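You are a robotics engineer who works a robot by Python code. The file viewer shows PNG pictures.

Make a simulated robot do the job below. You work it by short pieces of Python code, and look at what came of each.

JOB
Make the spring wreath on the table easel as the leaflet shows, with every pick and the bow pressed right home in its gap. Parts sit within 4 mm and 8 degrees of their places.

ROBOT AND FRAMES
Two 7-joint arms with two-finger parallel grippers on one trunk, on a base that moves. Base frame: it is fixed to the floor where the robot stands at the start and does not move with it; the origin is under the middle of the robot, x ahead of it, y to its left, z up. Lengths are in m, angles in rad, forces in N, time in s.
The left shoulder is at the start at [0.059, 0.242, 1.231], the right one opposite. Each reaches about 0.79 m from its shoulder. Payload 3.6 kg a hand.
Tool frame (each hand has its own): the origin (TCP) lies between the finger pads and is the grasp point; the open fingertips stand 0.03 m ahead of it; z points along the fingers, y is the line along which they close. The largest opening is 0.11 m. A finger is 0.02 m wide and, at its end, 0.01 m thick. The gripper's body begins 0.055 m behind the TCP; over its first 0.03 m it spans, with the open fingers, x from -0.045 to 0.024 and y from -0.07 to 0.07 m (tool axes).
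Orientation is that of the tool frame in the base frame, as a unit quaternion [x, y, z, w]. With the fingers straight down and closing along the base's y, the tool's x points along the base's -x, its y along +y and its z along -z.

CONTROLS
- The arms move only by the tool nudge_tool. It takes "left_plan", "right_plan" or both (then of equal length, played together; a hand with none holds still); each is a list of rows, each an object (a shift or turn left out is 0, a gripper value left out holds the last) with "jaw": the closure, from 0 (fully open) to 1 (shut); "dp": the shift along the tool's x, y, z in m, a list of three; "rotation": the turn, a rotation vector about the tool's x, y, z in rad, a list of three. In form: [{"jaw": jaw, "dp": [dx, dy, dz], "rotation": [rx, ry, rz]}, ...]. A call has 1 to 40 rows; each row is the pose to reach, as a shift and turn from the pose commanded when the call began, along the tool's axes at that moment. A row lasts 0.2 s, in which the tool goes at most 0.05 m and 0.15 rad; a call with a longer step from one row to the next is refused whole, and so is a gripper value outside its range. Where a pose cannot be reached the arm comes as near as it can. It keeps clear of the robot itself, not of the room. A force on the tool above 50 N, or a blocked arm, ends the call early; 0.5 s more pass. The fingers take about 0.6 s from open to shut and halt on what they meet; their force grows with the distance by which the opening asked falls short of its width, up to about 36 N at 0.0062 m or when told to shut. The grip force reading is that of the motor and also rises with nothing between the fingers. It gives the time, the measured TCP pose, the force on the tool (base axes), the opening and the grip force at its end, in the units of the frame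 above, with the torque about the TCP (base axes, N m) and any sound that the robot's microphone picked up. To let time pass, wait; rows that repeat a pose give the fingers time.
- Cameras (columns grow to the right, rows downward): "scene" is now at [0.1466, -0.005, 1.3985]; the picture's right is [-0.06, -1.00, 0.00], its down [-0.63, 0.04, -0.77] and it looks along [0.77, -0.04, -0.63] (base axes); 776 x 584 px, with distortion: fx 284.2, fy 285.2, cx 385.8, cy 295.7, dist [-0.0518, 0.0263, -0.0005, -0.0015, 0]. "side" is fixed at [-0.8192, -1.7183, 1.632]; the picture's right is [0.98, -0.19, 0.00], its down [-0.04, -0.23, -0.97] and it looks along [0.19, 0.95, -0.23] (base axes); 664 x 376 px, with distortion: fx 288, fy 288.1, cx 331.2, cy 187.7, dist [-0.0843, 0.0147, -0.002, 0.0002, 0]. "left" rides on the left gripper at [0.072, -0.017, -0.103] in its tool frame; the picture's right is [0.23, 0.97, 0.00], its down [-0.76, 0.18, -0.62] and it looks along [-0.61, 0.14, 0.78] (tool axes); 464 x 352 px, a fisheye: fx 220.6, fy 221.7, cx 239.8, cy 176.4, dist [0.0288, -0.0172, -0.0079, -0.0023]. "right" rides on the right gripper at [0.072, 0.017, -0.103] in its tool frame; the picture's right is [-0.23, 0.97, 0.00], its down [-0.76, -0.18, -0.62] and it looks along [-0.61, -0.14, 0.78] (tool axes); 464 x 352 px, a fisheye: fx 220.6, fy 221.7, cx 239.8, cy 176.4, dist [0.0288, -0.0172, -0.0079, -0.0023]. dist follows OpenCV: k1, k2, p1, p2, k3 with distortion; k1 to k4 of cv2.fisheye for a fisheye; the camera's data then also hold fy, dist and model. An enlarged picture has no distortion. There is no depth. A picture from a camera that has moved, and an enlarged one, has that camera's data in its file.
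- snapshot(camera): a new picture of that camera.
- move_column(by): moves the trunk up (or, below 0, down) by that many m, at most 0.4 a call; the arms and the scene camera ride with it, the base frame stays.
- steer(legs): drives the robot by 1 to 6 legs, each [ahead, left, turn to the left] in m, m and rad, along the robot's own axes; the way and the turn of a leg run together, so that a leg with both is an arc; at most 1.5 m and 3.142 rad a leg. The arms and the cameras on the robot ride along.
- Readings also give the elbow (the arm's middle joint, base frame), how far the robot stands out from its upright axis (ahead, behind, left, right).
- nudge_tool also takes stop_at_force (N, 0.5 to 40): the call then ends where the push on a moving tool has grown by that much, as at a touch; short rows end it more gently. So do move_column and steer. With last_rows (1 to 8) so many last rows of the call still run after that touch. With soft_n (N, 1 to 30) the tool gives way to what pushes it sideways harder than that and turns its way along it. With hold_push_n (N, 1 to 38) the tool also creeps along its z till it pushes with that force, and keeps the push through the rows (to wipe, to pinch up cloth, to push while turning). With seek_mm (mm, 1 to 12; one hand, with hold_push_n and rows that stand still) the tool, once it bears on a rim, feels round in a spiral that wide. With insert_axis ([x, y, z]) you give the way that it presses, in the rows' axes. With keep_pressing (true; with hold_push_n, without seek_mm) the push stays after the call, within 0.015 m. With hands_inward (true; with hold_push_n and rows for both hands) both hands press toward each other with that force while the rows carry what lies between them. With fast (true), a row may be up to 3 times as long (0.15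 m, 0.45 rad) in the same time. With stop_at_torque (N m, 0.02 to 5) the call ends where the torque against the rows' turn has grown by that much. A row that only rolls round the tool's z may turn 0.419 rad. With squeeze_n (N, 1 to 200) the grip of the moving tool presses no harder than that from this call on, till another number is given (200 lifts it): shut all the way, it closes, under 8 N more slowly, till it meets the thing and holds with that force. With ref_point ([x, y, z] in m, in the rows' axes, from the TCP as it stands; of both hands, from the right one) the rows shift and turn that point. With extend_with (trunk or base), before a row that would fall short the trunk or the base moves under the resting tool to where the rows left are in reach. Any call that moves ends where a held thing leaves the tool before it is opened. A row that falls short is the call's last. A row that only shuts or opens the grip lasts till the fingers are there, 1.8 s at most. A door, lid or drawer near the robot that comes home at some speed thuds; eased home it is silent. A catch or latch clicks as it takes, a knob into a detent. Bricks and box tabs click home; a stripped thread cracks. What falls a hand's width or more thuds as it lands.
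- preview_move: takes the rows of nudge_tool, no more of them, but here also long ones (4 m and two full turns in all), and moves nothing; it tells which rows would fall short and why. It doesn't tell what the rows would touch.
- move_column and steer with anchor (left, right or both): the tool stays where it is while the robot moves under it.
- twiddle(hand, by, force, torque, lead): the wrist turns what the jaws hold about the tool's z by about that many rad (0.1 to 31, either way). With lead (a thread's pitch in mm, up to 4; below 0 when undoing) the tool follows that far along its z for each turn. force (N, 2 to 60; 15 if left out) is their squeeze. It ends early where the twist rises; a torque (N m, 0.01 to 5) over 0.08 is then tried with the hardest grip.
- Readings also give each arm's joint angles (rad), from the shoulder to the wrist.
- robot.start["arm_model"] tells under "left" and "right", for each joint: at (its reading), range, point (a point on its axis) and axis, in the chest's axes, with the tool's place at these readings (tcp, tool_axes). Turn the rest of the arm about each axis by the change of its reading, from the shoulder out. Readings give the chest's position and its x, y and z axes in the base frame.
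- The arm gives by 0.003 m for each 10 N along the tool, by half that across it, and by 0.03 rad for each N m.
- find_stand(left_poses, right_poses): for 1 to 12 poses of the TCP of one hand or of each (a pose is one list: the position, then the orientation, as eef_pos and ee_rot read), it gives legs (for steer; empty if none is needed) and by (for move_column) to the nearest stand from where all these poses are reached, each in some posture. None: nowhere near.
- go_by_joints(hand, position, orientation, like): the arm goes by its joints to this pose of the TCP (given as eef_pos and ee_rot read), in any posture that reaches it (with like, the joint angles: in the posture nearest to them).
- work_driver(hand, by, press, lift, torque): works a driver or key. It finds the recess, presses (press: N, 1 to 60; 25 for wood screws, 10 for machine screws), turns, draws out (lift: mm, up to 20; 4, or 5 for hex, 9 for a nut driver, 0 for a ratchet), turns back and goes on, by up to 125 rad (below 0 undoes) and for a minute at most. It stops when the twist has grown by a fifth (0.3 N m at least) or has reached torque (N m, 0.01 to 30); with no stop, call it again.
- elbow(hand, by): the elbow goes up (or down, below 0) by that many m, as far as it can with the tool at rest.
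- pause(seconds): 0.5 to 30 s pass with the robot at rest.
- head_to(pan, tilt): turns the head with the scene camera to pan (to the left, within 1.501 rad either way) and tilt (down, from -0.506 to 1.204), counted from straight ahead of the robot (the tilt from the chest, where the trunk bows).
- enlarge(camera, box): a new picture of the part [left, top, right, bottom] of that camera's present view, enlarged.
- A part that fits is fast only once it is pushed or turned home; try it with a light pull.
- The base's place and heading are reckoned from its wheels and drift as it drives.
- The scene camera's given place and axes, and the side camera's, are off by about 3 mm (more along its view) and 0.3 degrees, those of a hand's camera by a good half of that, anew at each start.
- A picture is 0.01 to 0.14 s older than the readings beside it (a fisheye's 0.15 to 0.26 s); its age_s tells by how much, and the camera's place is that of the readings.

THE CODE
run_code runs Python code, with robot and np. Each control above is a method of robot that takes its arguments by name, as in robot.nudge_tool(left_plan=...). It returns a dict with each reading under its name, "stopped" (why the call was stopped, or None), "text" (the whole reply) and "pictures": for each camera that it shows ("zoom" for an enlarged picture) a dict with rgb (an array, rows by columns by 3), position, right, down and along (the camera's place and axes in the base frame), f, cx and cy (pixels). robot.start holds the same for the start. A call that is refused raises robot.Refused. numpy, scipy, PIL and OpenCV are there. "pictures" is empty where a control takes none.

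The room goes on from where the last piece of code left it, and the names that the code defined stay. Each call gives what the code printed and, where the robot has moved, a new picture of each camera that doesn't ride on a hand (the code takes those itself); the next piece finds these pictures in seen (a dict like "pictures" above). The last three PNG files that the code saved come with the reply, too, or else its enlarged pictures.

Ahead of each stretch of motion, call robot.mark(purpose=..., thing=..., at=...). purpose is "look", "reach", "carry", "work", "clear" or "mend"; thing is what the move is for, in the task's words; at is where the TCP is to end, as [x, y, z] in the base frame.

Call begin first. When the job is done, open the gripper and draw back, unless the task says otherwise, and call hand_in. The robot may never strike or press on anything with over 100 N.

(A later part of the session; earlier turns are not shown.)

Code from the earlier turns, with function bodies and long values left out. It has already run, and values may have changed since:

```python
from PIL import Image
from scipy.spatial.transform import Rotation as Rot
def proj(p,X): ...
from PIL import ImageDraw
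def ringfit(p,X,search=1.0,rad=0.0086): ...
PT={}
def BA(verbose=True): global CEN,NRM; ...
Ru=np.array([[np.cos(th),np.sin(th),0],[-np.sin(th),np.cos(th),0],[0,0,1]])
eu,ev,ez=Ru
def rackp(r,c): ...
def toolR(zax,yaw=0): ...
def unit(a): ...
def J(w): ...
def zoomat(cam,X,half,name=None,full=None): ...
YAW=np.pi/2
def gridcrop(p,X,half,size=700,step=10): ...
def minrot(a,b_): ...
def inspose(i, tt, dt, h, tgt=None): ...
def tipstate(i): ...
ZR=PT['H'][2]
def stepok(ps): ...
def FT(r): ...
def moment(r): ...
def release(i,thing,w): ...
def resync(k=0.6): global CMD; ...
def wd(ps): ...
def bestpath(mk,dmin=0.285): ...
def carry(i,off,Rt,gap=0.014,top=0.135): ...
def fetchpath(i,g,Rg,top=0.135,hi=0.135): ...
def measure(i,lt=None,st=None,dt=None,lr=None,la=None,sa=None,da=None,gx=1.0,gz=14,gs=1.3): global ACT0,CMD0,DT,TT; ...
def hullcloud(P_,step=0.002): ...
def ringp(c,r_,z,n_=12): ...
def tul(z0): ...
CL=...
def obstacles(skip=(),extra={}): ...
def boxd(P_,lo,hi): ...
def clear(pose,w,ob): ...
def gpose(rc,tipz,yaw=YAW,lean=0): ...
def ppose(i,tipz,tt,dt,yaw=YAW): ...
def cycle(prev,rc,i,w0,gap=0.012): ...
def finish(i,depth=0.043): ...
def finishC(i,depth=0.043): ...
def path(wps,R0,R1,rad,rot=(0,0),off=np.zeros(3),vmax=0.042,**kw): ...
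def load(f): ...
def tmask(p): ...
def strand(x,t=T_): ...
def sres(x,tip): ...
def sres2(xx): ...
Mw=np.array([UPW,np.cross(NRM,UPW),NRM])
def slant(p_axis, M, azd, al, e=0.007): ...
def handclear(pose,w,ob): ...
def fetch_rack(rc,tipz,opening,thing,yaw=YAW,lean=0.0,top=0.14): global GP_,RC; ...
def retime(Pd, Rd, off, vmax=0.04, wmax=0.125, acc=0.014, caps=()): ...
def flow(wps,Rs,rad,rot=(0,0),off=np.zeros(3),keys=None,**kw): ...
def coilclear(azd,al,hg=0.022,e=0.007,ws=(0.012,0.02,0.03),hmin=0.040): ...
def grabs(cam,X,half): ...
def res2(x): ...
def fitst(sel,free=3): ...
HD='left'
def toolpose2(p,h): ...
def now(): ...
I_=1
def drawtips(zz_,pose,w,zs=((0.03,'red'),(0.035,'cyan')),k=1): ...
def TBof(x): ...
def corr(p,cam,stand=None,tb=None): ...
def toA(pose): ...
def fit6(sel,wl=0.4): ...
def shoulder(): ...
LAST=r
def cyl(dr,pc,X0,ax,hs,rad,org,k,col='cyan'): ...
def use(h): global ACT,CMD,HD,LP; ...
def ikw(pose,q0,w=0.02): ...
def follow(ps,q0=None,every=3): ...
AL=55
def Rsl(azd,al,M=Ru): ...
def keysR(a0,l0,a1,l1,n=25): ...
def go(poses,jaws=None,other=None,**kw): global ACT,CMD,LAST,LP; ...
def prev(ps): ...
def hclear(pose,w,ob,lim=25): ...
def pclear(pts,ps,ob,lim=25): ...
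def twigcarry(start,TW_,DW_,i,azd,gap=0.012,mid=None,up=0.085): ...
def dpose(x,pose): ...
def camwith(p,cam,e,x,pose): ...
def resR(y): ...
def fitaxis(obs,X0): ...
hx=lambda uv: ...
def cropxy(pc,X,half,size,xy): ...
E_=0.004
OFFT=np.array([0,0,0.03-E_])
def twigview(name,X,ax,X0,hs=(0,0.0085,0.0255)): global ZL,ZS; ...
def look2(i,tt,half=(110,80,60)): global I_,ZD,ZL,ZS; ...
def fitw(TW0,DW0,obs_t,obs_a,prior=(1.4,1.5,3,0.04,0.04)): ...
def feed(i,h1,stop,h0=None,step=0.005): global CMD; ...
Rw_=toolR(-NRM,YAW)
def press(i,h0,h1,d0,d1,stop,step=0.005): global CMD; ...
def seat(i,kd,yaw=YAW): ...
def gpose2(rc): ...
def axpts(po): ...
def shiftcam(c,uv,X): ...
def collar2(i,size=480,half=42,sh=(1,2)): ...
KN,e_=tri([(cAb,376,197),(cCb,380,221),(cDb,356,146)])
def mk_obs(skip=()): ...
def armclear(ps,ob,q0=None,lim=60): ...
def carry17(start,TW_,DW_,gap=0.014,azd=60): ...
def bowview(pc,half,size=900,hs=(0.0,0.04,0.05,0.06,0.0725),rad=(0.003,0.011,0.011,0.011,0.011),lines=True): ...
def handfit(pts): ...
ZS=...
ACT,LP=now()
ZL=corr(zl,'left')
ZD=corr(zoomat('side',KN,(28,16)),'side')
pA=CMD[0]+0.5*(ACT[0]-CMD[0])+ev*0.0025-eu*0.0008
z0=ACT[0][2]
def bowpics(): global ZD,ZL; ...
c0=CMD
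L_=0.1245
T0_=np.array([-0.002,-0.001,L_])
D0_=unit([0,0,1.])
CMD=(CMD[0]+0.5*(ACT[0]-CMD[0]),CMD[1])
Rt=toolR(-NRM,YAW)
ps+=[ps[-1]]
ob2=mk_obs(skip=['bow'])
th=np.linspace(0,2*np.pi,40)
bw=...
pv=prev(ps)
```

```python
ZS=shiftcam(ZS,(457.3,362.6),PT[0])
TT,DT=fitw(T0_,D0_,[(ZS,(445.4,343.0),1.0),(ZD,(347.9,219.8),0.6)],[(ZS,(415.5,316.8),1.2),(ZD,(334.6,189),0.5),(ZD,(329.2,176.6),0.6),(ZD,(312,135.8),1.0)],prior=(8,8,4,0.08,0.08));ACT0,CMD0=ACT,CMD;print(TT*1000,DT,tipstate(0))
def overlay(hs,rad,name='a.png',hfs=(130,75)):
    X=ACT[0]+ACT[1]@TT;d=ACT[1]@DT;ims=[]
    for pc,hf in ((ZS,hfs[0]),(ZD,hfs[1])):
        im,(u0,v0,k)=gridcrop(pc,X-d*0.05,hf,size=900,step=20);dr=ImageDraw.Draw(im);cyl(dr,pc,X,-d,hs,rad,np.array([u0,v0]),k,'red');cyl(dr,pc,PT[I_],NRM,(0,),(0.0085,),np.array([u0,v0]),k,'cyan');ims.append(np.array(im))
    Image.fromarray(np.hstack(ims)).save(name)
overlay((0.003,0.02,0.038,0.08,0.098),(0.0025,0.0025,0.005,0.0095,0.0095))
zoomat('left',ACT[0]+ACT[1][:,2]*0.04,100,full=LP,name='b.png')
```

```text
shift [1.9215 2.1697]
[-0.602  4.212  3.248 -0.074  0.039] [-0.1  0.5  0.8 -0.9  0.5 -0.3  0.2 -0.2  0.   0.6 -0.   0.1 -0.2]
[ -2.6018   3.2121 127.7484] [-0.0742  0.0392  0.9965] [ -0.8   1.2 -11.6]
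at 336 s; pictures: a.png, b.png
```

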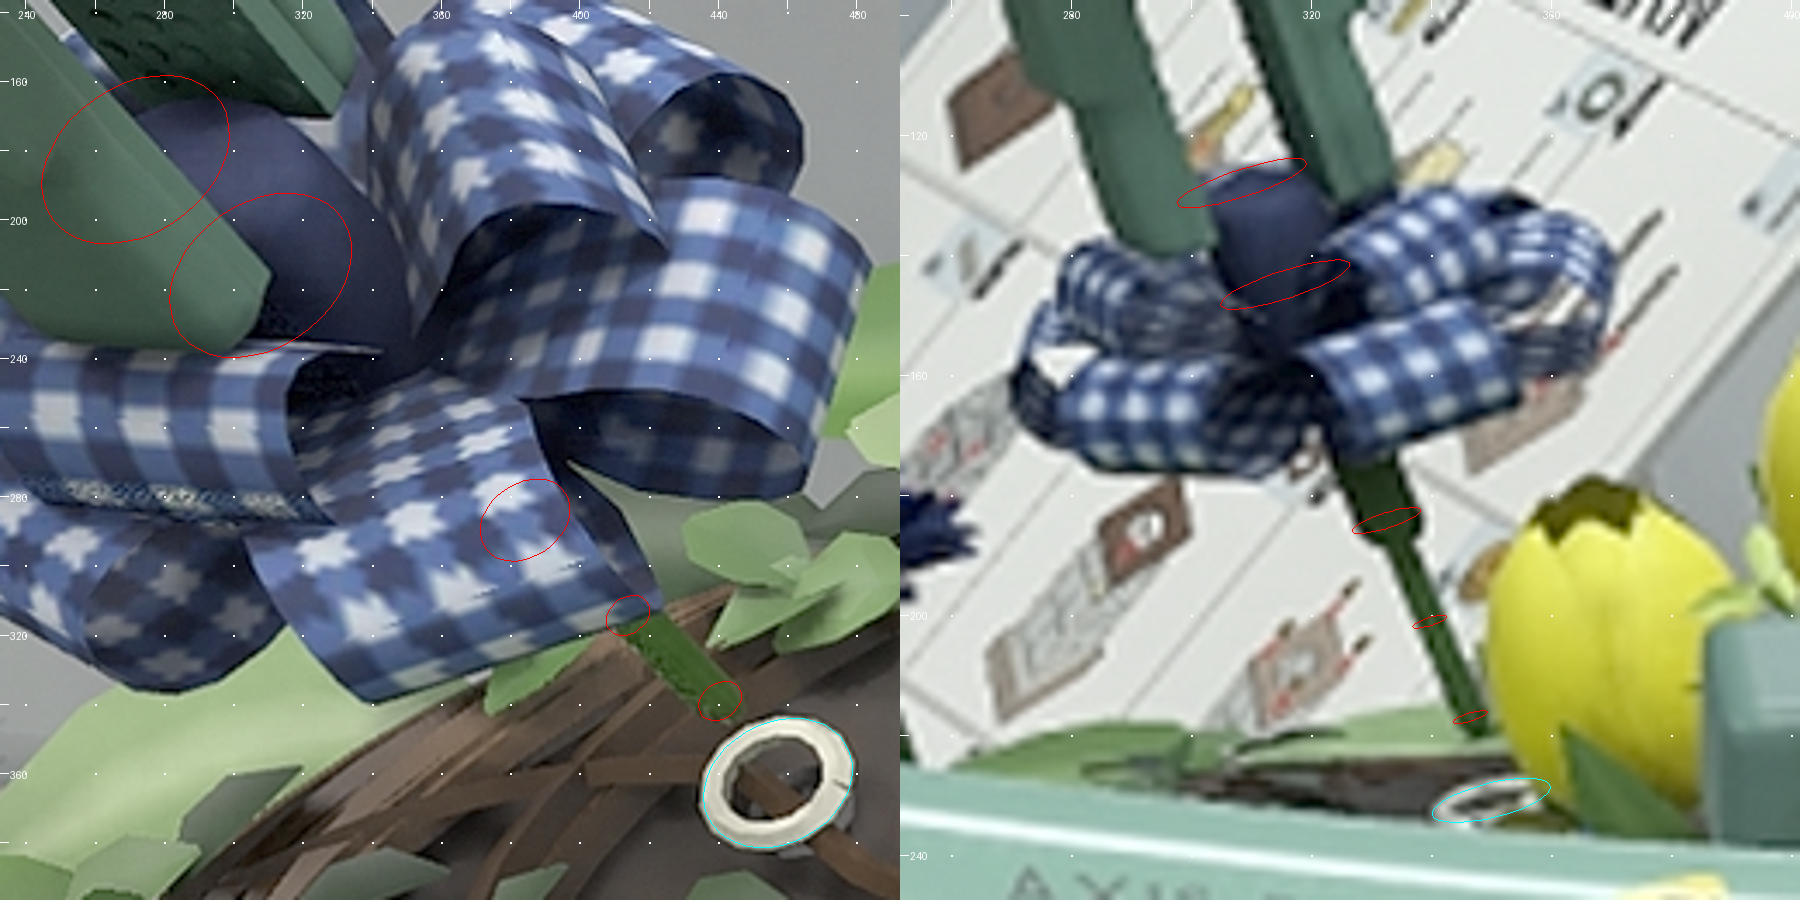

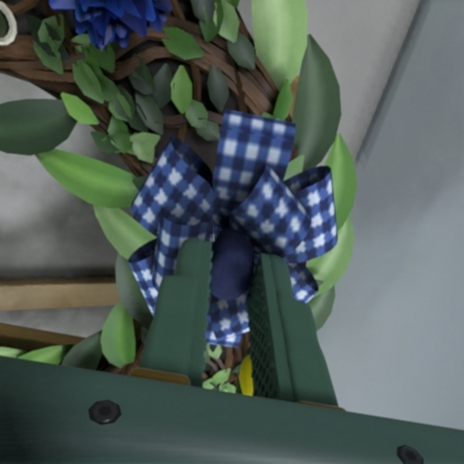

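```python
ZLb=corr(zoomat('left',ACT[0]+ACT[1][:,2]*0.02,70,full=LP),'left');im=Image.fromarray(ZLb['rgb']).resize((928,928),Image.BICUBIC).point(lambda x:int(255*(x/255)**0.56));dr=ImageDraw.Draw(im)
TT,DT=fitw(T0_,D0_,[(ZS,(445.4,343.0),1.0),(ZD,(347.9,219.8),0.6)],[(ZS,(415.5,316.8),1.5),(ZS,(288,184),1.5),(ZD,(334.6,189),0.5),(ZD,(329.2,176.6),0.6),(ZD,(313,135.8),0.8)],prior=(8,8,4,0.05,0.08));ACT0,CMD0=ACT,CMD;print(TT*1000,DT,tipstate(0),'knot',(TT-DT*0.1)*1000)
X=ACT[0]+ACT[1]@TT;d=ACT[1]@DT;cyl(dr,ZLb,X,-d,(0.085,0.1),(0.01,0.01),np.zeros(2),2,'red');im.save('b.png')
overlay((0.003,0.02,0.038,0.08,0.098),(0.0025,0.0025,0.005,0.01,0.01))
for j in (19,18,1):
    p=zoomat('left',PT[j],40,full=LP);pc=corr(p,'left');f=ringfit(pc,PT[j],1.0)
    if f: print(j,np.round((f['uv']-proj(pc,PT[j])[0])/f['r']*8.6,1),f['q'])
```

```text
[-0.59   4.034  3.203 -0.009  0.045] [-0.1  0.5  0.8 -0.2  0.6 -0.5  0.6 -0.5  0.1  1.4 -0.2  0.2  0.6 -0.5]
[ -2.5902   3.0339 127.7027] [-0.009   0.0447  0.999 ] [ -0.7   1.  -11.6] knot [-1.6908 -1.4317 27.8065]
at 336 s; pictures: b.png, a.png
```

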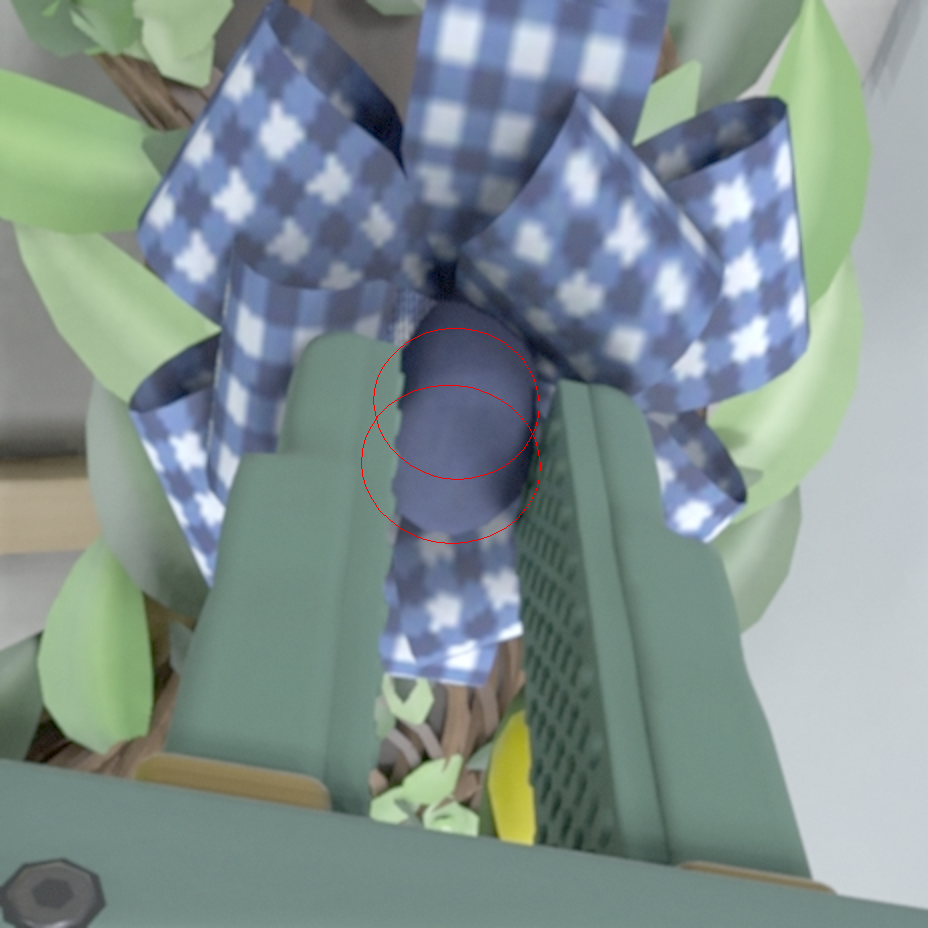

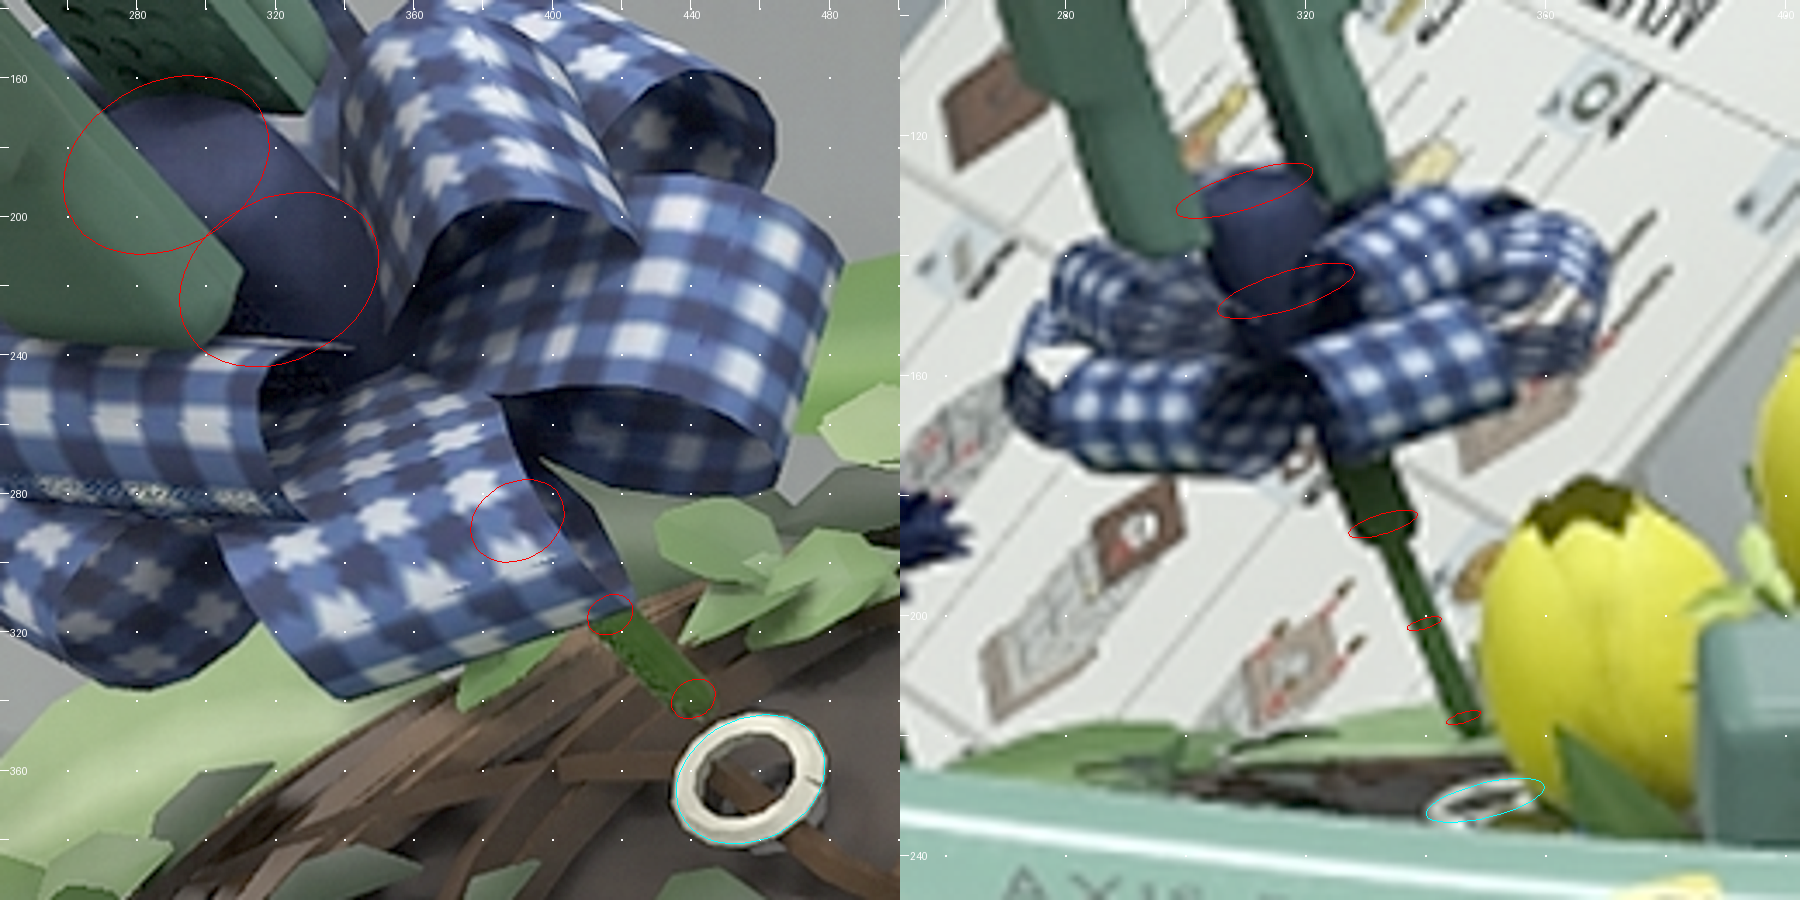

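```python
r=feed(0,-0.022,4);look2(0,TT-DT*0.022,half=(160,110,70));ZS=shiftcam(ZS,proj(ZS,PT[0])[0]+[1.9,2.2],PT[0]);overlay((0.003,0.02,0.038,0.08,0.098),(0.0025,0.0025,0.005,0.01,0.01))
```

```text
t 337.9 rows 8 stopped stopped in row 8 (left hand): the force on the tool changed by as much as was asked; the commanded pose now lies on the row's line, as far along as the tool got err [-0.1  0.3  2.6] [1.3 3.9 0.6] F [-0.4, 0.2, -0.9] T [0.07, 0.1, 0.02] w 0.0165 14.9 q [1.834, 0.956, -1.583, 1.372, 1.979, -1.642, -0.644] ["left joints allow a turn about the tool's z of: [2.443, -3.84]", "stopped in row 8 (left hand): the force on the tool changed by as much as was asked; the commanded pose now lies on the row's line, as far along as the tool got"]
state [ 0.4  1.6 19.1] F [ 0.  -0.8  0.6] M at stem [ 0.03  0.03 -0.01]
expected tip [[233.9694 248.7762]] [[434.2062 340.7022]] [[341.2576 218.6771]] ring [[224.8136 243.0167]] [[437.6169 348.6597]] [[340.5244 222.0998]]
shift [1.9 2.2]
at 338 s; pictures: scene, side, a.png
```

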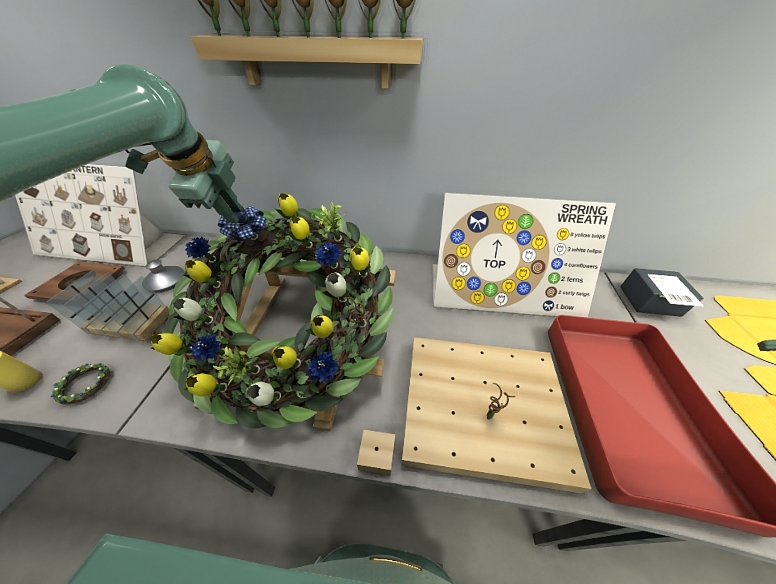

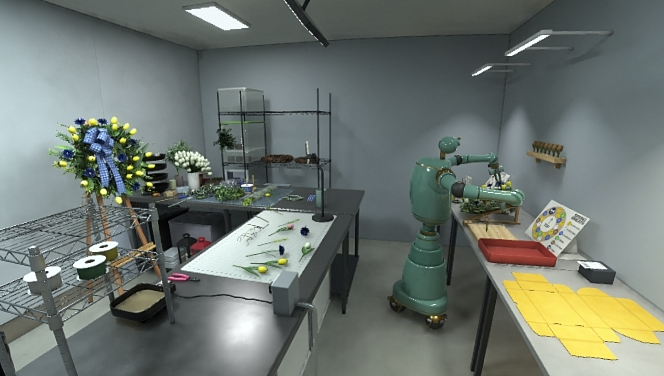

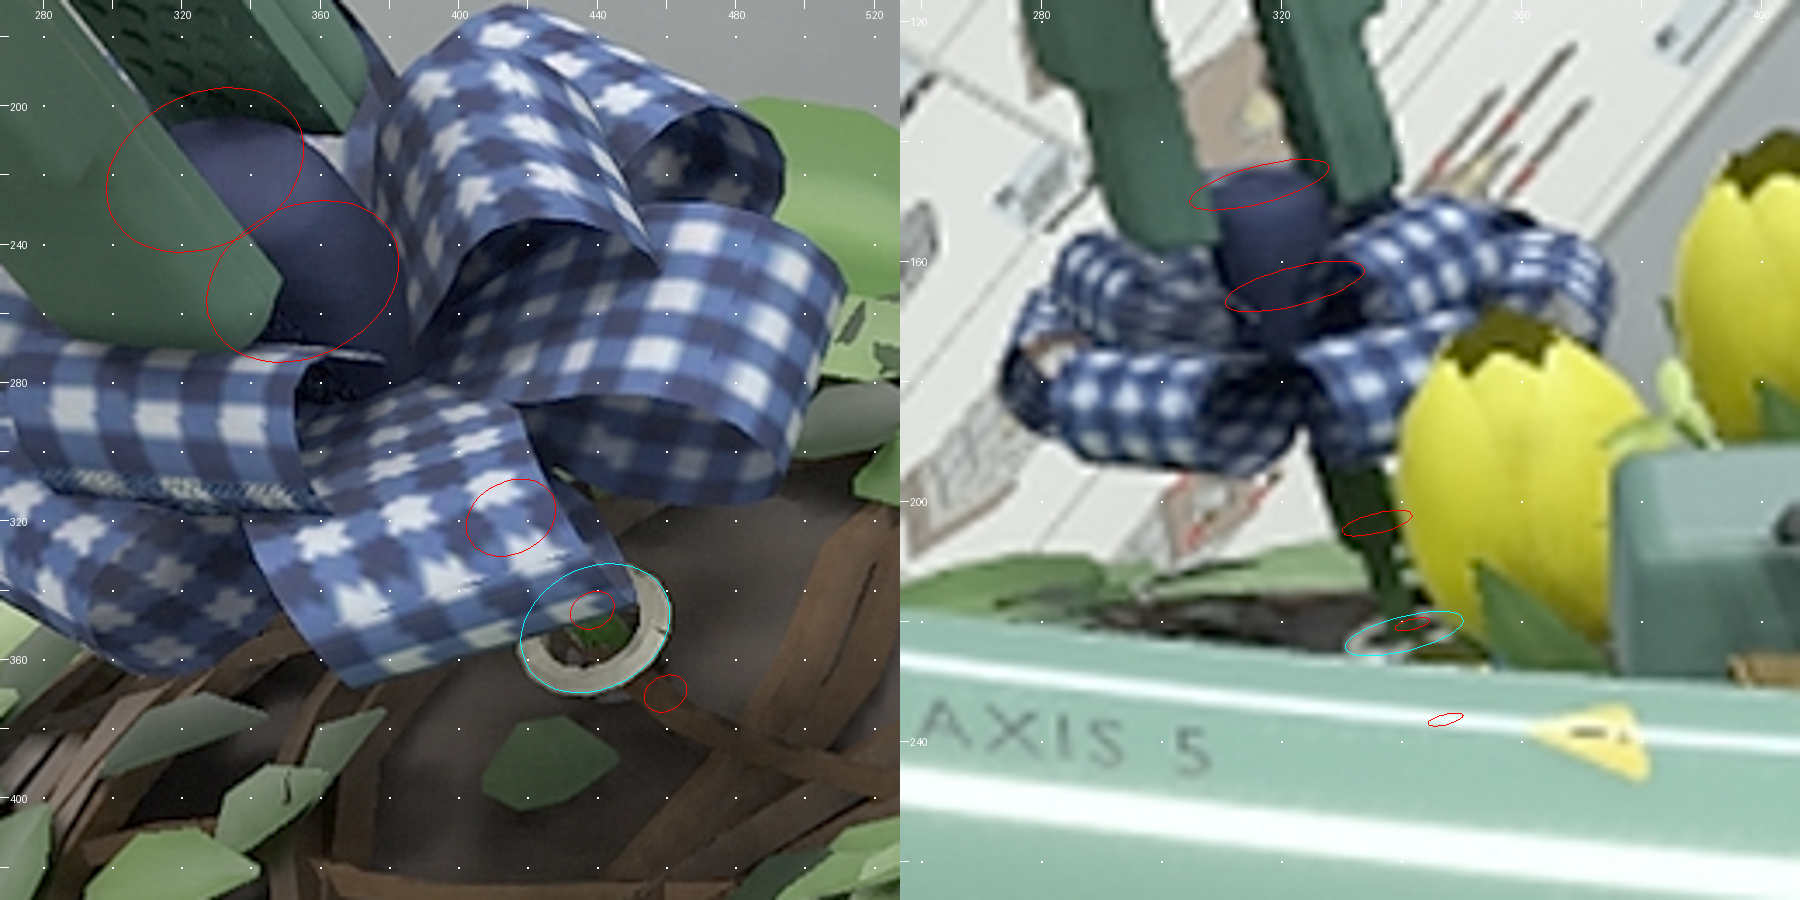

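```python
CMD=inspose(0,TT,DT,-tipstate(0)[2]/1000)
r=press(0,-0.019,-0.039,(0.2,0.3),(0.2,0.3),22,step=0.004);k=0
while 'heard' not in r['text'] and not r['stopped'] and k<3 and np.array(r['left_ft_force'])@NRM<20:
    k+=1;r=go([inspose(0,TT,DT,-0.039-0.0025*k,tgt=PT[0]+Rw_@np.array([0.0002,0.0003,0]))]);print(tipstate(0),moment(r))
if 'snap' in r['text'] and 'pop' not in r['text'] and not r['stopped']:
    r=release(0,'bow',0.027)
look2(0,TT-DT*0.034,half=(160,110,70));ZS=shiftcam(ZS,proj(ZS,PT[0])[0]+[1.9,2.2],PT[0]);overlay((0.003,0.02,0.038,0.08,0.098),(0.0025,0.0025,0.005,0.01,0.01))
```

```text
t 339.3 rows 5 stopped None err [-1.8 -0.6  4.6] [-0.1  2.1 -2.1] F [-7.2, 1.3, 8.8] T [0.05, 0.23, 0.0] w 0.0164 15.0 q [1.799, 0.941, -1.578, 1.34, 1.955, -1.606, -0.674] ["left joints allow a turn about the tool's z of: [2.269, -3.84]", 'heard: snap']
state [-0.6  1.4 33.6] F [ -1.7  -2.9 -10.9] M at stem [-0.13  0.17 -0.02]
t 339.9 rows 2 stopped None err [-1.3  0.6  0.3] [-0.9  7.6 -2.7] F [-1.0, 1.8, 2.4] T [-0.04, 0.13, -0.02] w 0.0275 1.0 q [1.799, 0.942, -1.578, 1.342, 1.957, -1.607, -0.675] ["left joints allow a turn about the tool's z of: [2.269, -3.84]"]
expected tip [[231.9709 248.9552]] [[436.1826 343.9444]] [[340.0069 222.2795]] ring [[233.1255 253.1365]] [[437.5399 343.0166]] [[340.5244 222.0998]]
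shift [1.9 2.2]
at 340 s; pictures: scene, side, a.png
```

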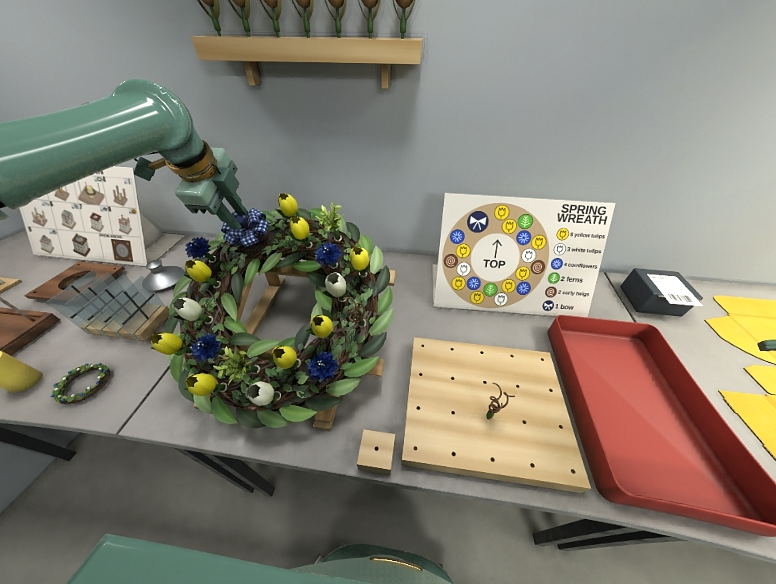

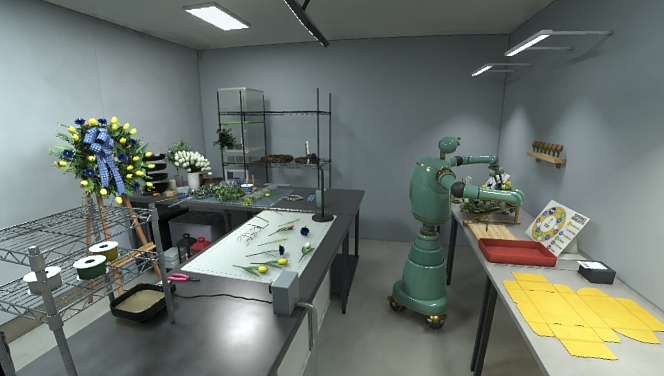

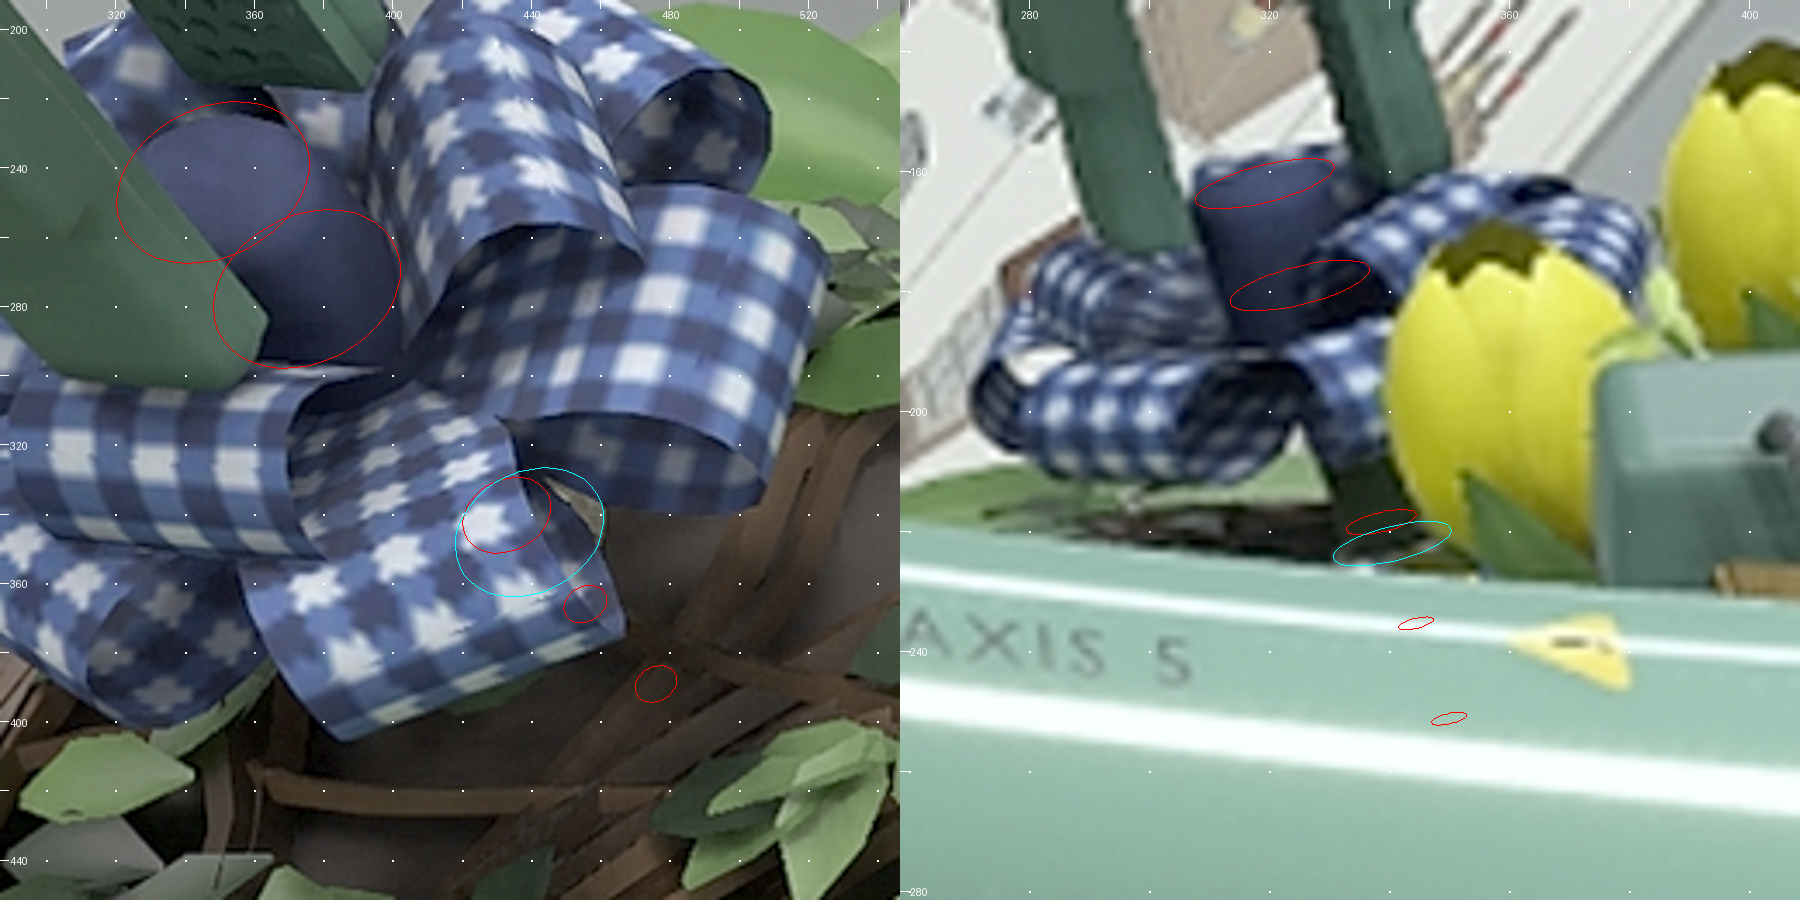

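```python
CL['bow']=np.vstack([np.c_[r_*np.cos(th),r_*np.sin(th),np.full(40,h_)] for r_,h_ in ((0.058,0.038),(0.052,0.028),(0.055,0.052),(0.04,0.068),(0.032,0.072),(0.01,0.073))])
def mkob(skip=()):
    ob=mk_obs(skip=list(skip)+['bow']);uu,vv=np.meshgrid(np.linspace(0.503,0.557,8),np.linspace(0.352,0.407,8));ob['block']=np.c_[uu.ravel(),vv.ravel(),np.full(64,0.853)]@Ru;return ob
ob=mkob();ob2=mkob([(1,2)])
def sols(pose,n=50):
    rng=np.random.default_rng(1);out=[]
    for k in range(n):
        q0=np.r_[rng.uniform(0.3,2.6),rng.uniform(-0.3,2.2),rng.uniform(-2.4,-0.3),1.8,rng.uniform(-2.8,2.8,3)];q,e1,e2,el=ikw(pose,q0,0.001)
        if e1<1 and e2<0.01 and not any(np.abs(q-o[:7]).max()<0.25 for o in out): out.append(np.r_[q,el])
    for s_ in sorted(out,key=lambda s:(s[5]>0,s[9])): print('  ',np.round(s_,2))
for azd in (60,75):
    G=slant(rackp(1,2)+ez*0.021,Ru,azd,AL,E_);PRE=(G[0]-G[1][:,2]*0.045,G[1]);print('rack',azd,wd([G,PRE]),hclear(G,0.035,ob2,60),hclear(PRE,0.035,ob2,60));sols(G,30)
for azd in (48,60):
    G7=slant(PT[17]+NRM*0.016,Mw,azd,AL,E_);print('gap',azd);sols(G7,40)
```

```text
rack 60 (np.float64(0.377), np.float64(0.421)) {'wreath': 59.2} {'wreath': 49.9}
   [ 0.05 -0.2  -0.65  1.79  0.56 -1.17  2.95  0.3   0.49  0.94]
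   [ 0.77  0.23 -1.46  1.79  0.42 -0.92 -2.25  0.48  0.61  1.  ]
   [ 1.1   0.21 -1.82  1.79  0.29 -0.87 -1.77  0.55  0.61  1.07]
   [ 1.54 -0.03 -2.31  1.79  0.11 -0.89 -0.97  0.59  0.54  1.18]
   [ 1.48  0.01 -2.24  1.79  2.81  0.88  1.6   0.59  0.55  1.17]
rack 75 (np.float64(0.398), np.float64(0.437)) {9: 39.6, 'wreath': 45.9} {'wreath': 22.7, 9: 35.4, 7: 57.7}
   [ 0.34  0.03 -0.83  1.72  0.95 -1.15  2.95  0.38  0.56  0.94]
   [ 0.99  0.27 -1.62  1.72  0.71 -0.61 -2.58  0.53  0.63  1.05]
   [ 1.39  0.16 -2.09  1.72  0.13 -0.45 -1.65  0.58  0.6   1.14]
   [ 1.64 -0.04 -2.41  1.72 -0.33 -0.54 -0.8   0.6   0.54  1.21]
   [ 0.67  0.23 -1.23  1.72 -2.69  0.85 -0.3   0.46  0.62  0.99]
   [ 0.9   0.27 -1.51  1.72 -2.7   0.67  0.08  0.51  0.63  1.03]
   [ 1.1   0.26 -1.74  1.72 -2.81  0.54  0.47  0.55  0.62  1.07]
   [ 1.5   0.09 -2.23  1.72  2.81  0.46  1.63  0.59  0.57  1.17]
gap 48
   [-0.2   1.15  0.17  1.42  2.81 -1.02  1.51  0.28  0.86  1.12]
   [ 0.62  1.53 -1.14  1.42 -2.65 -0.93  0.92  0.32  0.88  1.22]
   [ 1.09  1.53 -1.64  1.42 -2.6  -0.94  0.9   0.32  0.88  1.22]
   [ 1.42  1.53 -1.99  1.42 -2.57 -0.94  0.88  0.33  0.88  1.22]
   [ 1.89  1.51 -2.5   1.42 -2.5  -0.96  0.84  0.33  0.88  1.23]
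   [ 0.67  0.24  1.2   1.42  2.81  2.77 -2.95  0.46  0.67  1.  ]
   [-0.14  1.03  0.27  1.42 -1.15  1.14 -2.08  0.28  0.84  1.09]
   [ 0.39  1.52 -0.9   1.42 -0.02  0.93 -2.7   0.32  0.88  1.21]
   [ 1.22  1.53 -1.77  1.42  0.05  0.94 -2.75  0.33  0.88  1.22]
   [ 1.62  1.52 -2.2   1.42  0.09  0.95 -2.78  0.33  0.88  1.23]
   [-0.92  2.05 -0.22  1.42  0.75  1.34  2.95  0.42  0.85  1.29]
gap 60
   [ 0.06  1.13  0.05  1.25  2.76 -1.36  1.59  0.32  0.86  1.11]
   [ 1.    1.46 -1.45  1.25 -2.81 -1.17  1.08  0.34  0.88  1.21]
   [ 1.28  1.46 -1.78  1.25 -2.75 -1.17  1.04  0.35  0.88  1.21]
   [ 1.74  1.43 -2.33  1.25 -2.6  -1.18  0.96  0.36  0.88  1.23]
   [ 0.08  1.05  0.15  1.25 -1.32  1.44 -2.29  0.32  0.85  1.09]
   [ 0.52  1.43 -0.88  1.25 -0.45  1.17 -2.62  0.33  0.88  1.19]
   [ 1.11  1.46 -1.59  1.25 -0.28  1.17 -2.71  0.35  0.88  1.21]
   [ 1.46  1.45 -1.99  1.25 -0.2   1.17 -2.77  0.35  0.88  1.22]
   [ 1.73  1.43 -2.32  1.25 -0.11  1.18 -2.82  0.36  0.88  1.23]
   [-1.02  2.1  -0.17  1.25  0.54  1.49  2.95  0.44  0.84  1.29]
at 340 s; pictures: none, as the robot has not moved
```

```python
def keyfr(Rs):
    ang=[0]+[Rot.from_matrix(a.T@b_).magnitude() for a,b_ in zip(Rs,Rs[1:])];return np.cumsum(ang)/np.sum(ang)
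def reach12(AZ):
    G=slant(rackp(1,2)+ez*0.0205,Ru,AZ,AL,E_);PRE=(G[0]-G[1][:,2]*0.045+ez*0.002,G[1])
    t0=CMD[0]+CMD[1]@OFFT;tp_=PRE[0]+PRE[1]@OFFT
    w=[t0,t0+NRM*0.105,np.array([0.75,0.38,1.145])@Ru,tp_-G[1][:,2]*0.035+ez*0.06+eu*0.05-ev*0.02,tp_-G[1][:,2]*0.02,tp_]
    Rs=[CMD[1]]+[Rsl(-15+(AZ+15)*t,12+(AL-12)*t) for t in np.linspace(0,1,9)]
    return flow(w,Rs,[(0.06,0.08),0.12,(0.08,0.04),(0.03,0.019)],rot=(0.05,0.04),off=OFFT,keys=keyfr(Rs),caps=[(0,0.015,0.016),(-0.02,0,0.018)]),G
def carry17(start,TW_,DW_,gap=0.014,azd=55,alm=88,az0=60):
    t0=start[0]+start[1]@TW_;Rt=Rsl(azd,AL,Mw);Rt=minrot(Rt@DW_,-NRM)@Rt
    w=[t0,np.r_[t0[:2],ZR+0.10],np.array([0.77,0.27,1.16])@Ru,np.array([0.77,0.60,1.16])@Ru,PT[17]+NRM*0.15,PT[17]+NRM*gap]
    Rs=[start[1],Rsl(az0,alm-8),Rsl(azd,alm),Rt]
    return flow(w,Rs,[(0.075,0.07),0.12,0.12,(0.08,0.07)],rot=(0.06,0.07),off=TW_,keys=[0,0.4,0.62,1],caps=[(0,0.035,0.014),(-0.03,0,0.018)])
resync(0.5)
for AZ in (52,60):
    PSL,G=reach12(AZ);TW_=G[1].T@(-ez*(0.0205+0.029))+OFFT;DW_=G[1].T@(-ez)
    print('AZ',AZ,len(PSL),stepok(PSL),wd(PSL),[(k,hclear(p_,0.035,ob)) for k,p_ in enumerate(PSL) if hclear(p_,0.035,ob)])
    cs=carry17(G,TW_,DW_,az0=AZ);G7=slant(PT[17]+NRM*0.008,Mw,55,AL,E_);bk=(G7[0]-G7[1][:,2]*0.07,G7[1])
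    tw=(CL['T']-[0,0,0.0205])[::10];tw=np.vstack([tw,np.c_[np.zeros((20,2)),np.linspace(-0.05,0,20)]])@Ru@G[1]+OFFT
    print(len(cs),wd(cs),[(k,hclear(p_,0.013,ob2)) for k,p_ in enumerate(cs) if hclear(p_,0.013,ob2)],pclear(tw,cs,ob2,40))
    print('arm',armclear(PSL+[G]+cs+[G7,bk],ob));q=follow(PSL+[G]+cs+[G7,bk],every=4)
    print(prev(PSL+[G]));print(prev(PSL[1::2]+[G]+cs[1::2]+[G7,bk]))
```

```text
AZ 52 31 (np.float64(0.0382), 0.121) (np.float64(0.336), np.float64(0.503)) [(0, {0: -0.0}), (1, {0: 17.1}), (26, {(1, 2): 14.5}), (27, {(1, 2): 11.5}), (28, {(1, 2): 19.6}), (29, {(1, 2): 19.3}), (30, {(1, 2): 16.6})]
32 (np.float64(0.338), np.float64(0.485)) [] {'wreath': (24.5, 31)}
arm {12: (10, 30), 10: (-8, 31), 8: (30, 35), 13: (20, 29), 11: (-14, 31), 9: (1, 31), 14: (52, 28), 'wreath': (56, 31), 7: (57, 36)}
0 [ 1.81  0.95 -1.58  1.36  1.96 -1.62 -0.66] 0.0 0.0 elbow [0.49 0.81 1.27] tcp [0.835 0.72  1.134]
4 [ 2.01  0.96 -1.59  1.57  2.16 -1.86 -0.47] 0.0 0.0 elbow [0.48 0.81 1.31] tcp [0.788 0.666 1.213]
8 [ 1.99  0.74 -1.58  1.66  2.21 -1.91 -0.61] 0.0 0.0 elbow [0.53 0.76 1.32] tcp [0.769 0.546 1.196]
12 [ 1.94  0.52 -1.56  1.62  2.26 -1.99 -0.87] 0.0 0.0 elbow [0.56 0.7  1.32] tcp [0.756 0.46  1.181]
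16 [ 1.85  0.37 -1.51  1.73  2.08 -1.98 -1.07] 0.0 0.0 elbow [0.59 0.66 1.3 ] tcp [0.731 0.386 1.154]
20 [ 1.65  0.34 -1.47  2.01  1.59 -1.83 -1.23] 0.0 0.0 elbow [0.59 0.65 1.24] tcp [0.692 0.325 1.108]
24 [ 1.36  0.33 -1.59  2.16  0.91 -1.48 -1.52] 0.0 0.0 elbow [0.58 0.64 1.15] tcp [0.64  0.261 1.035]
28 [ 1.09  0.29 -1.79  2.08  0.36 -1.24 -1.57] 0.0 0.0 elbow [0.54 0.63 1.07] tcp [0.576 0.23  0.931]
32 [ 1.07  0.17 -1.81  1.82  0.3  -1.09 -1.59] 0.0 0.0 elbow [0.54 0.6  1.06] tcp [0.602 0.192 0.895]
36 [ 1.21  0.18 -1.71  2.01  0.55 -1.27 -1.6 ] 0.0 0.0 elbow [0.57 0.6  1.1 ] tcp [0.605 0.194 0.979]
40 [ 1.47  0.39 -1.53  2.13  0.8  -1.14 -1.73] 0.0 0.0 elbow [0.58 0.66 1.18] tcp [0.668 0.241 1.108]
44 [ 1.56  0.74 -1.42  2.13  0.81 -0.69 -2.02] 0.0 0.0 elbow [0.54 0.76 1.22] tcp [0.734 0.34  1.199]
48 [ 1.78  1.21 -1.79  2.1   0.66  0.08 -2.29] 0.0 0.0 elbow [0.43 0.85 1.25] tcp [0.74  0.496 1.204]
52 [ 2.33  1.53 -2.27  1.97 -0.43  0.55 -1.63] 0.0 0.0 elbow [0.33 0.88 1.25] tcp [0.719 0.641 1.201]
56 [ 2.27  1.87 -2.04  1.85 -0.95  1.06 -1.71] 0.0 0.0 elbow [0.24 0.88 1.2 ] tcp [0.653 0.769 1.177]
60 [ 2.35  1.83 -2.41  1.56 -0.77  1.12 -2.2 ] 0.0 0.0 elbow [0.26 0.88 1.19] tcp [0.656 0.83  1.073]
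64 [ 1.83  1.42 -2.49  1.29  0.07  1.11 -2.88] 0.0 0.0 elbow [0.36 0.88 1.23] tcp [0.695 0.83  0.987]
65 [ 1.88  1.59 -2.4   1.25 -0.23  1.26 -2.77] 0.0 0.0 elbow [0.31 0.88 1.23] tcp [0.649 0.877 1.01 ]
every row is in reach
every row is in reach
AZ 60 31 (np.float64(0.0393), 0.124) (np.float64(0.34), np.float64(0.503)) [(0, {0: -0.0}), (1, {0: 18.3}), (26, {(1, 2): 19.4}), (27, {(1, 2): 13.8}), (28, {(1, 2): 19.9}), (29, {(1, 2): 19.6}), (30, {(1, 2): 16.6})]
32 (np.float64(0.352), np.float64(0.485)) [] {'wreath': (24.5, 31)}
arm {13: (0, 30), 12: (2, 31), 11: (-34, 31), 10: (-10, 34), 8: (32, 36), 14: (43, 28), 9: (-2, 31), 'wreath': (45, 31), 7: (55, 37)}
0 [ 1.81  0.95 -1.58  1.36  1.96 -1.62 -0.66] 0.0 0.0 elbow [0.49 0.81 1.27] tcp [0.835 0.72  1.134]
4 [ 2.01  0.95 -1.59  1.58  2.16 -1.87 -0.47] 0.0 0.0 elbow [0.48 0.81 1.31] tcp [0.787 0.661 1.213]
8 [ 1.98  0.74 -1.58  1.66  2.21 -1.92 -0.64] 0.0 0.0 elbow [0.53 0.76 1.32] tcp [0.769 0.546 1.196]
12 [ 1.94  0.52 -1.55  1.61  2.27 -2.01 -0.91] 0.0 0.0 elbow [0.57 0.7  1.32] tcp [0.756 0.461 1.182]
16 [ 1.83  0.4  -1.48  1.76  2.05 -1.97 -1.13] 0.0 0.0 elbow [0.58 0.66 1.29] tcp [0.732 0.389 1.155]
20 [ 1.61  0.39 -1.43  2.02  1.57 -1.79 -1.38] 0.0 0.0 elbow [0.59 0.66 1.23] tcp [0.696 0.33  1.11 ]
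24 [ 1.31  0.4  -1.49  2.14  0.96 -1.35 -1.79] 0.0 0.0 elbow [0.57 0.67 1.14] tcp [0.65  0.27  1.039]
28 [ 1.    0.38 -1.65  2.06  0.43 -1.03 -1.94] 0.0 0.0 elbow [0.52 0.66 1.06] tcp [0.585 0.236 0.932]
32 [ 0.97  0.23 -1.66  1.81  0.37 -0.9  -1.97] 0.0 0.0 elbow [0.53 0.62 1.04] tcp [0.605 0.194 0.894]
36 [ 1.12  0.25 -1.59  1.99  0.61 -1.1  -1.93] 0.0 0.0 elbow [0.55 0.62 1.08] tcp [0.607 0.195 0.978]
40 [ 1.38  0.43 -1.43  2.08  0.91 -0.98 -2.07] 0.0 0.0 elbow [0.57 0.68 1.16] tcp [0.671 0.243 1.108]
44 [ 1.51  0.76 -1.36  2.04  1.15 -0.53 -2.49] 0.0 0.0 elbow [0.53 0.77 1.21] tcp [0.738 0.342 1.199]
48 [ 2.09  1.16 -2.16  2.07  0.95  0.25 -2.62] 0.0 0.0 elbow [0.43 0.85 1.29] tcp [0.742 0.498 1.204]
52 [ 2.56  1.52 -2.52  1.97 -0.39  0.55 -1.66] 0.0 0.0 elbow [0.33 0.88 1.25] tcp [0.719 0.641 1.201]
56 [ 2.43  1.9  -2.15  1.85 -1.04  1.12 -1.67] 0.0 0.0 elbow [0.25 0.88 1.18] tcp [0.652 0.77  1.176]
60 [ 2.54  1.9  -2.49  1.56 -0.92  1.17 -2.12] 0.0 0.0 elbow [0.26 0.87 1.17] tcp [0.656 0.83  1.073]
64 [ 1.83  1.42 -2.49  1.29  0.07  1.11 -2.88] 0.0 0.0 elbow [0.36 0.88 1.23] tcp [0.695 0.83  0.987]
65 [ 1.88  1.59 -2.4   1.25 -0.23  1.26 -2.77] 0.0 0.0 elbow [0.31 0.88 1.23] tcp [0.649 0.877 1.01 ]
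every row is in reach
every row is in reach
at 340 s; pictures: scene, side
```

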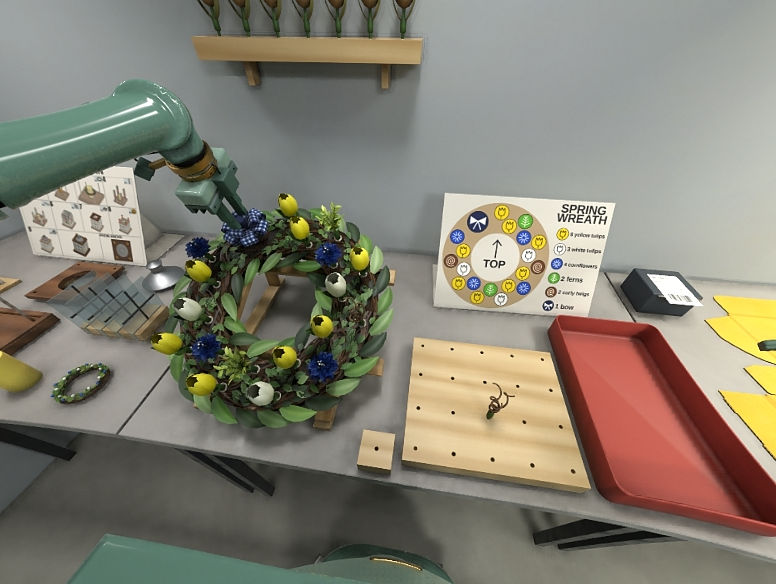

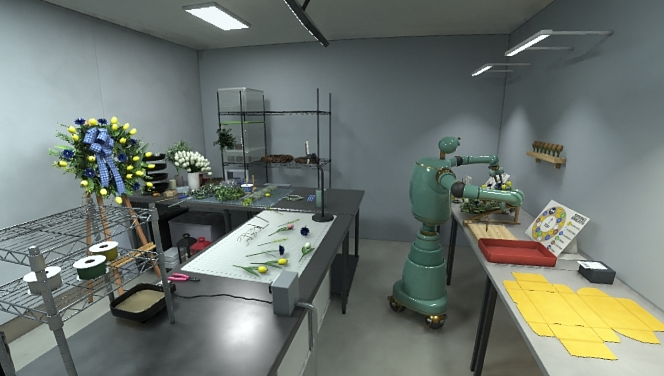

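```python
def reach12(AZ,mids,via=(0.75,0.38,1.145),rot=(0.05,0.04),w3=(0.05,-0.02,0.06)):
    G=slant(rackp(1,2)+ez*0.0205,Ru,AZ,AL,E_);PRE=(G[0]-G[1][:,2]*0.045+ez*0.002,G[1])
    t0=CMD[0]+CMD[1]@OFFT;tp_=PRE[0]+PRE[1]@OFFT
    w=[t0,t0+NRM*0.105,np.array(via)@Ru,tp_-G[1][:,2]*0.035+np.array(w3)@Ru,tp_-G[1][:,2]*0.02,tp_]
    K=np.array(list(mids)+[(AZ,AL)],float);tq=np.linspace(0,len(K)-1,8*(len(K)-1)+1);KK=np.c_[np.interp(tq,range(len(K)),K[:,0]),np.interp(tq,range(len(K)),K[:,1])]
    for it in range(10): KK[1:-1]=0.5*KK[1:-1]+0.25*(KK[:-2]+KK[2:])
    Rs=[CMD[1]]+[Rsl(*k) for k in KK]
    return flow(w,Rs,[(0.06,0.08),0.12,(0.08,0.04),(0.03,0.019)],rot=rot,off=OFFT,keys=keyfr(Rs),caps=[(0,0.015,0.016),(-0.02,0,0.018)]),G
def endq(ps,q0=None):
    q=np.array(LAST[HD+'_joint angles'] if q0 is None else q0);em=0;zl=9
    for p_ in ps: q,e1,e2,el=ikw(p_,q);em=max(em,e1+e2*100);zl=min(zl,el[2])
    return q,el,em
for AZ in (45,52):
  for mids in ([(-15,12)],[(AZ-10,0)],[(AZ,15)],[(-30,35)],[(-20,50)],[(-45,45),(0,62)],[(-20,55),(20,70)]):
    for rot in ((0.05,0.04),):
        ps,G=reach12(AZ,mids,rot=rot);q,el,em=endq(ps+[G]);print(AZ,mids,len(ps),wd(ps),np.round(q,2),np.round(el,2),round(em,1))
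```

```text
45 [(-15, 12)] 30 (np.float64(0.337), np.float64(0.503)) [ 1.16  0.08 -1.94  1.8   0.31 -1.25 -1.28] [0.56 0.57 1.08] 0
Traceback (most recent call last):
  File "code163", line 16, in <module>
    ps,G=reach12(AZ,mids,rot=rot);q,el,em=endq(ps+[G]);print(AZ,mids,len(ps),wd(ps),np.round(q,2),np.round(el,2),round(em,1))
         ~~~~~~~^^^^^^^^^^^^^^^^^
  File "code163", line 8, in reach12
    return flow(w,Rs,[(0.06,0.08),0.12,(0.08,0.04),(0.03,0.019)],rot=rot,off=OFFT,keys=keyfr(Rs),caps=[(0,0.015,0.016),(-0.02,0,0.018)]),G
           ~~~~^^^^^^^^^^^^^^^^^^^^^^^^^^^^^^^^^^^^^^^^^^^^^^^^^^^^^^^^^^^^^^^^^^^^^^^^^^^^^^^^^^^^^^^^^^^^^^^^^^^^^^^^^^^^^^^^^^^^^^^^^
  File "code97", line 17, in flow
    Rd=Slerp(np.linspace(0,1,len(Rs)) if keys is None else keys,Rot.from_matrix(np.array(Rs)))(np.clip(f,0,1)).as_matrix()
       ~~~~~~~~~~~~~~~~~~~~~~~~~~~~~~~~~~~~~~~~~~~~~~~~~~~~~~~~~~~~~~~~~~~~~~~~~~~~~~~~~~~~~~~^^^^^^^^^^^^^^^^
ValueError: Interpolation times must be within the range [0.0, 0.9999999999999996], both inclusive.
at 340 s; pictures: none, as the robot has not moved
```

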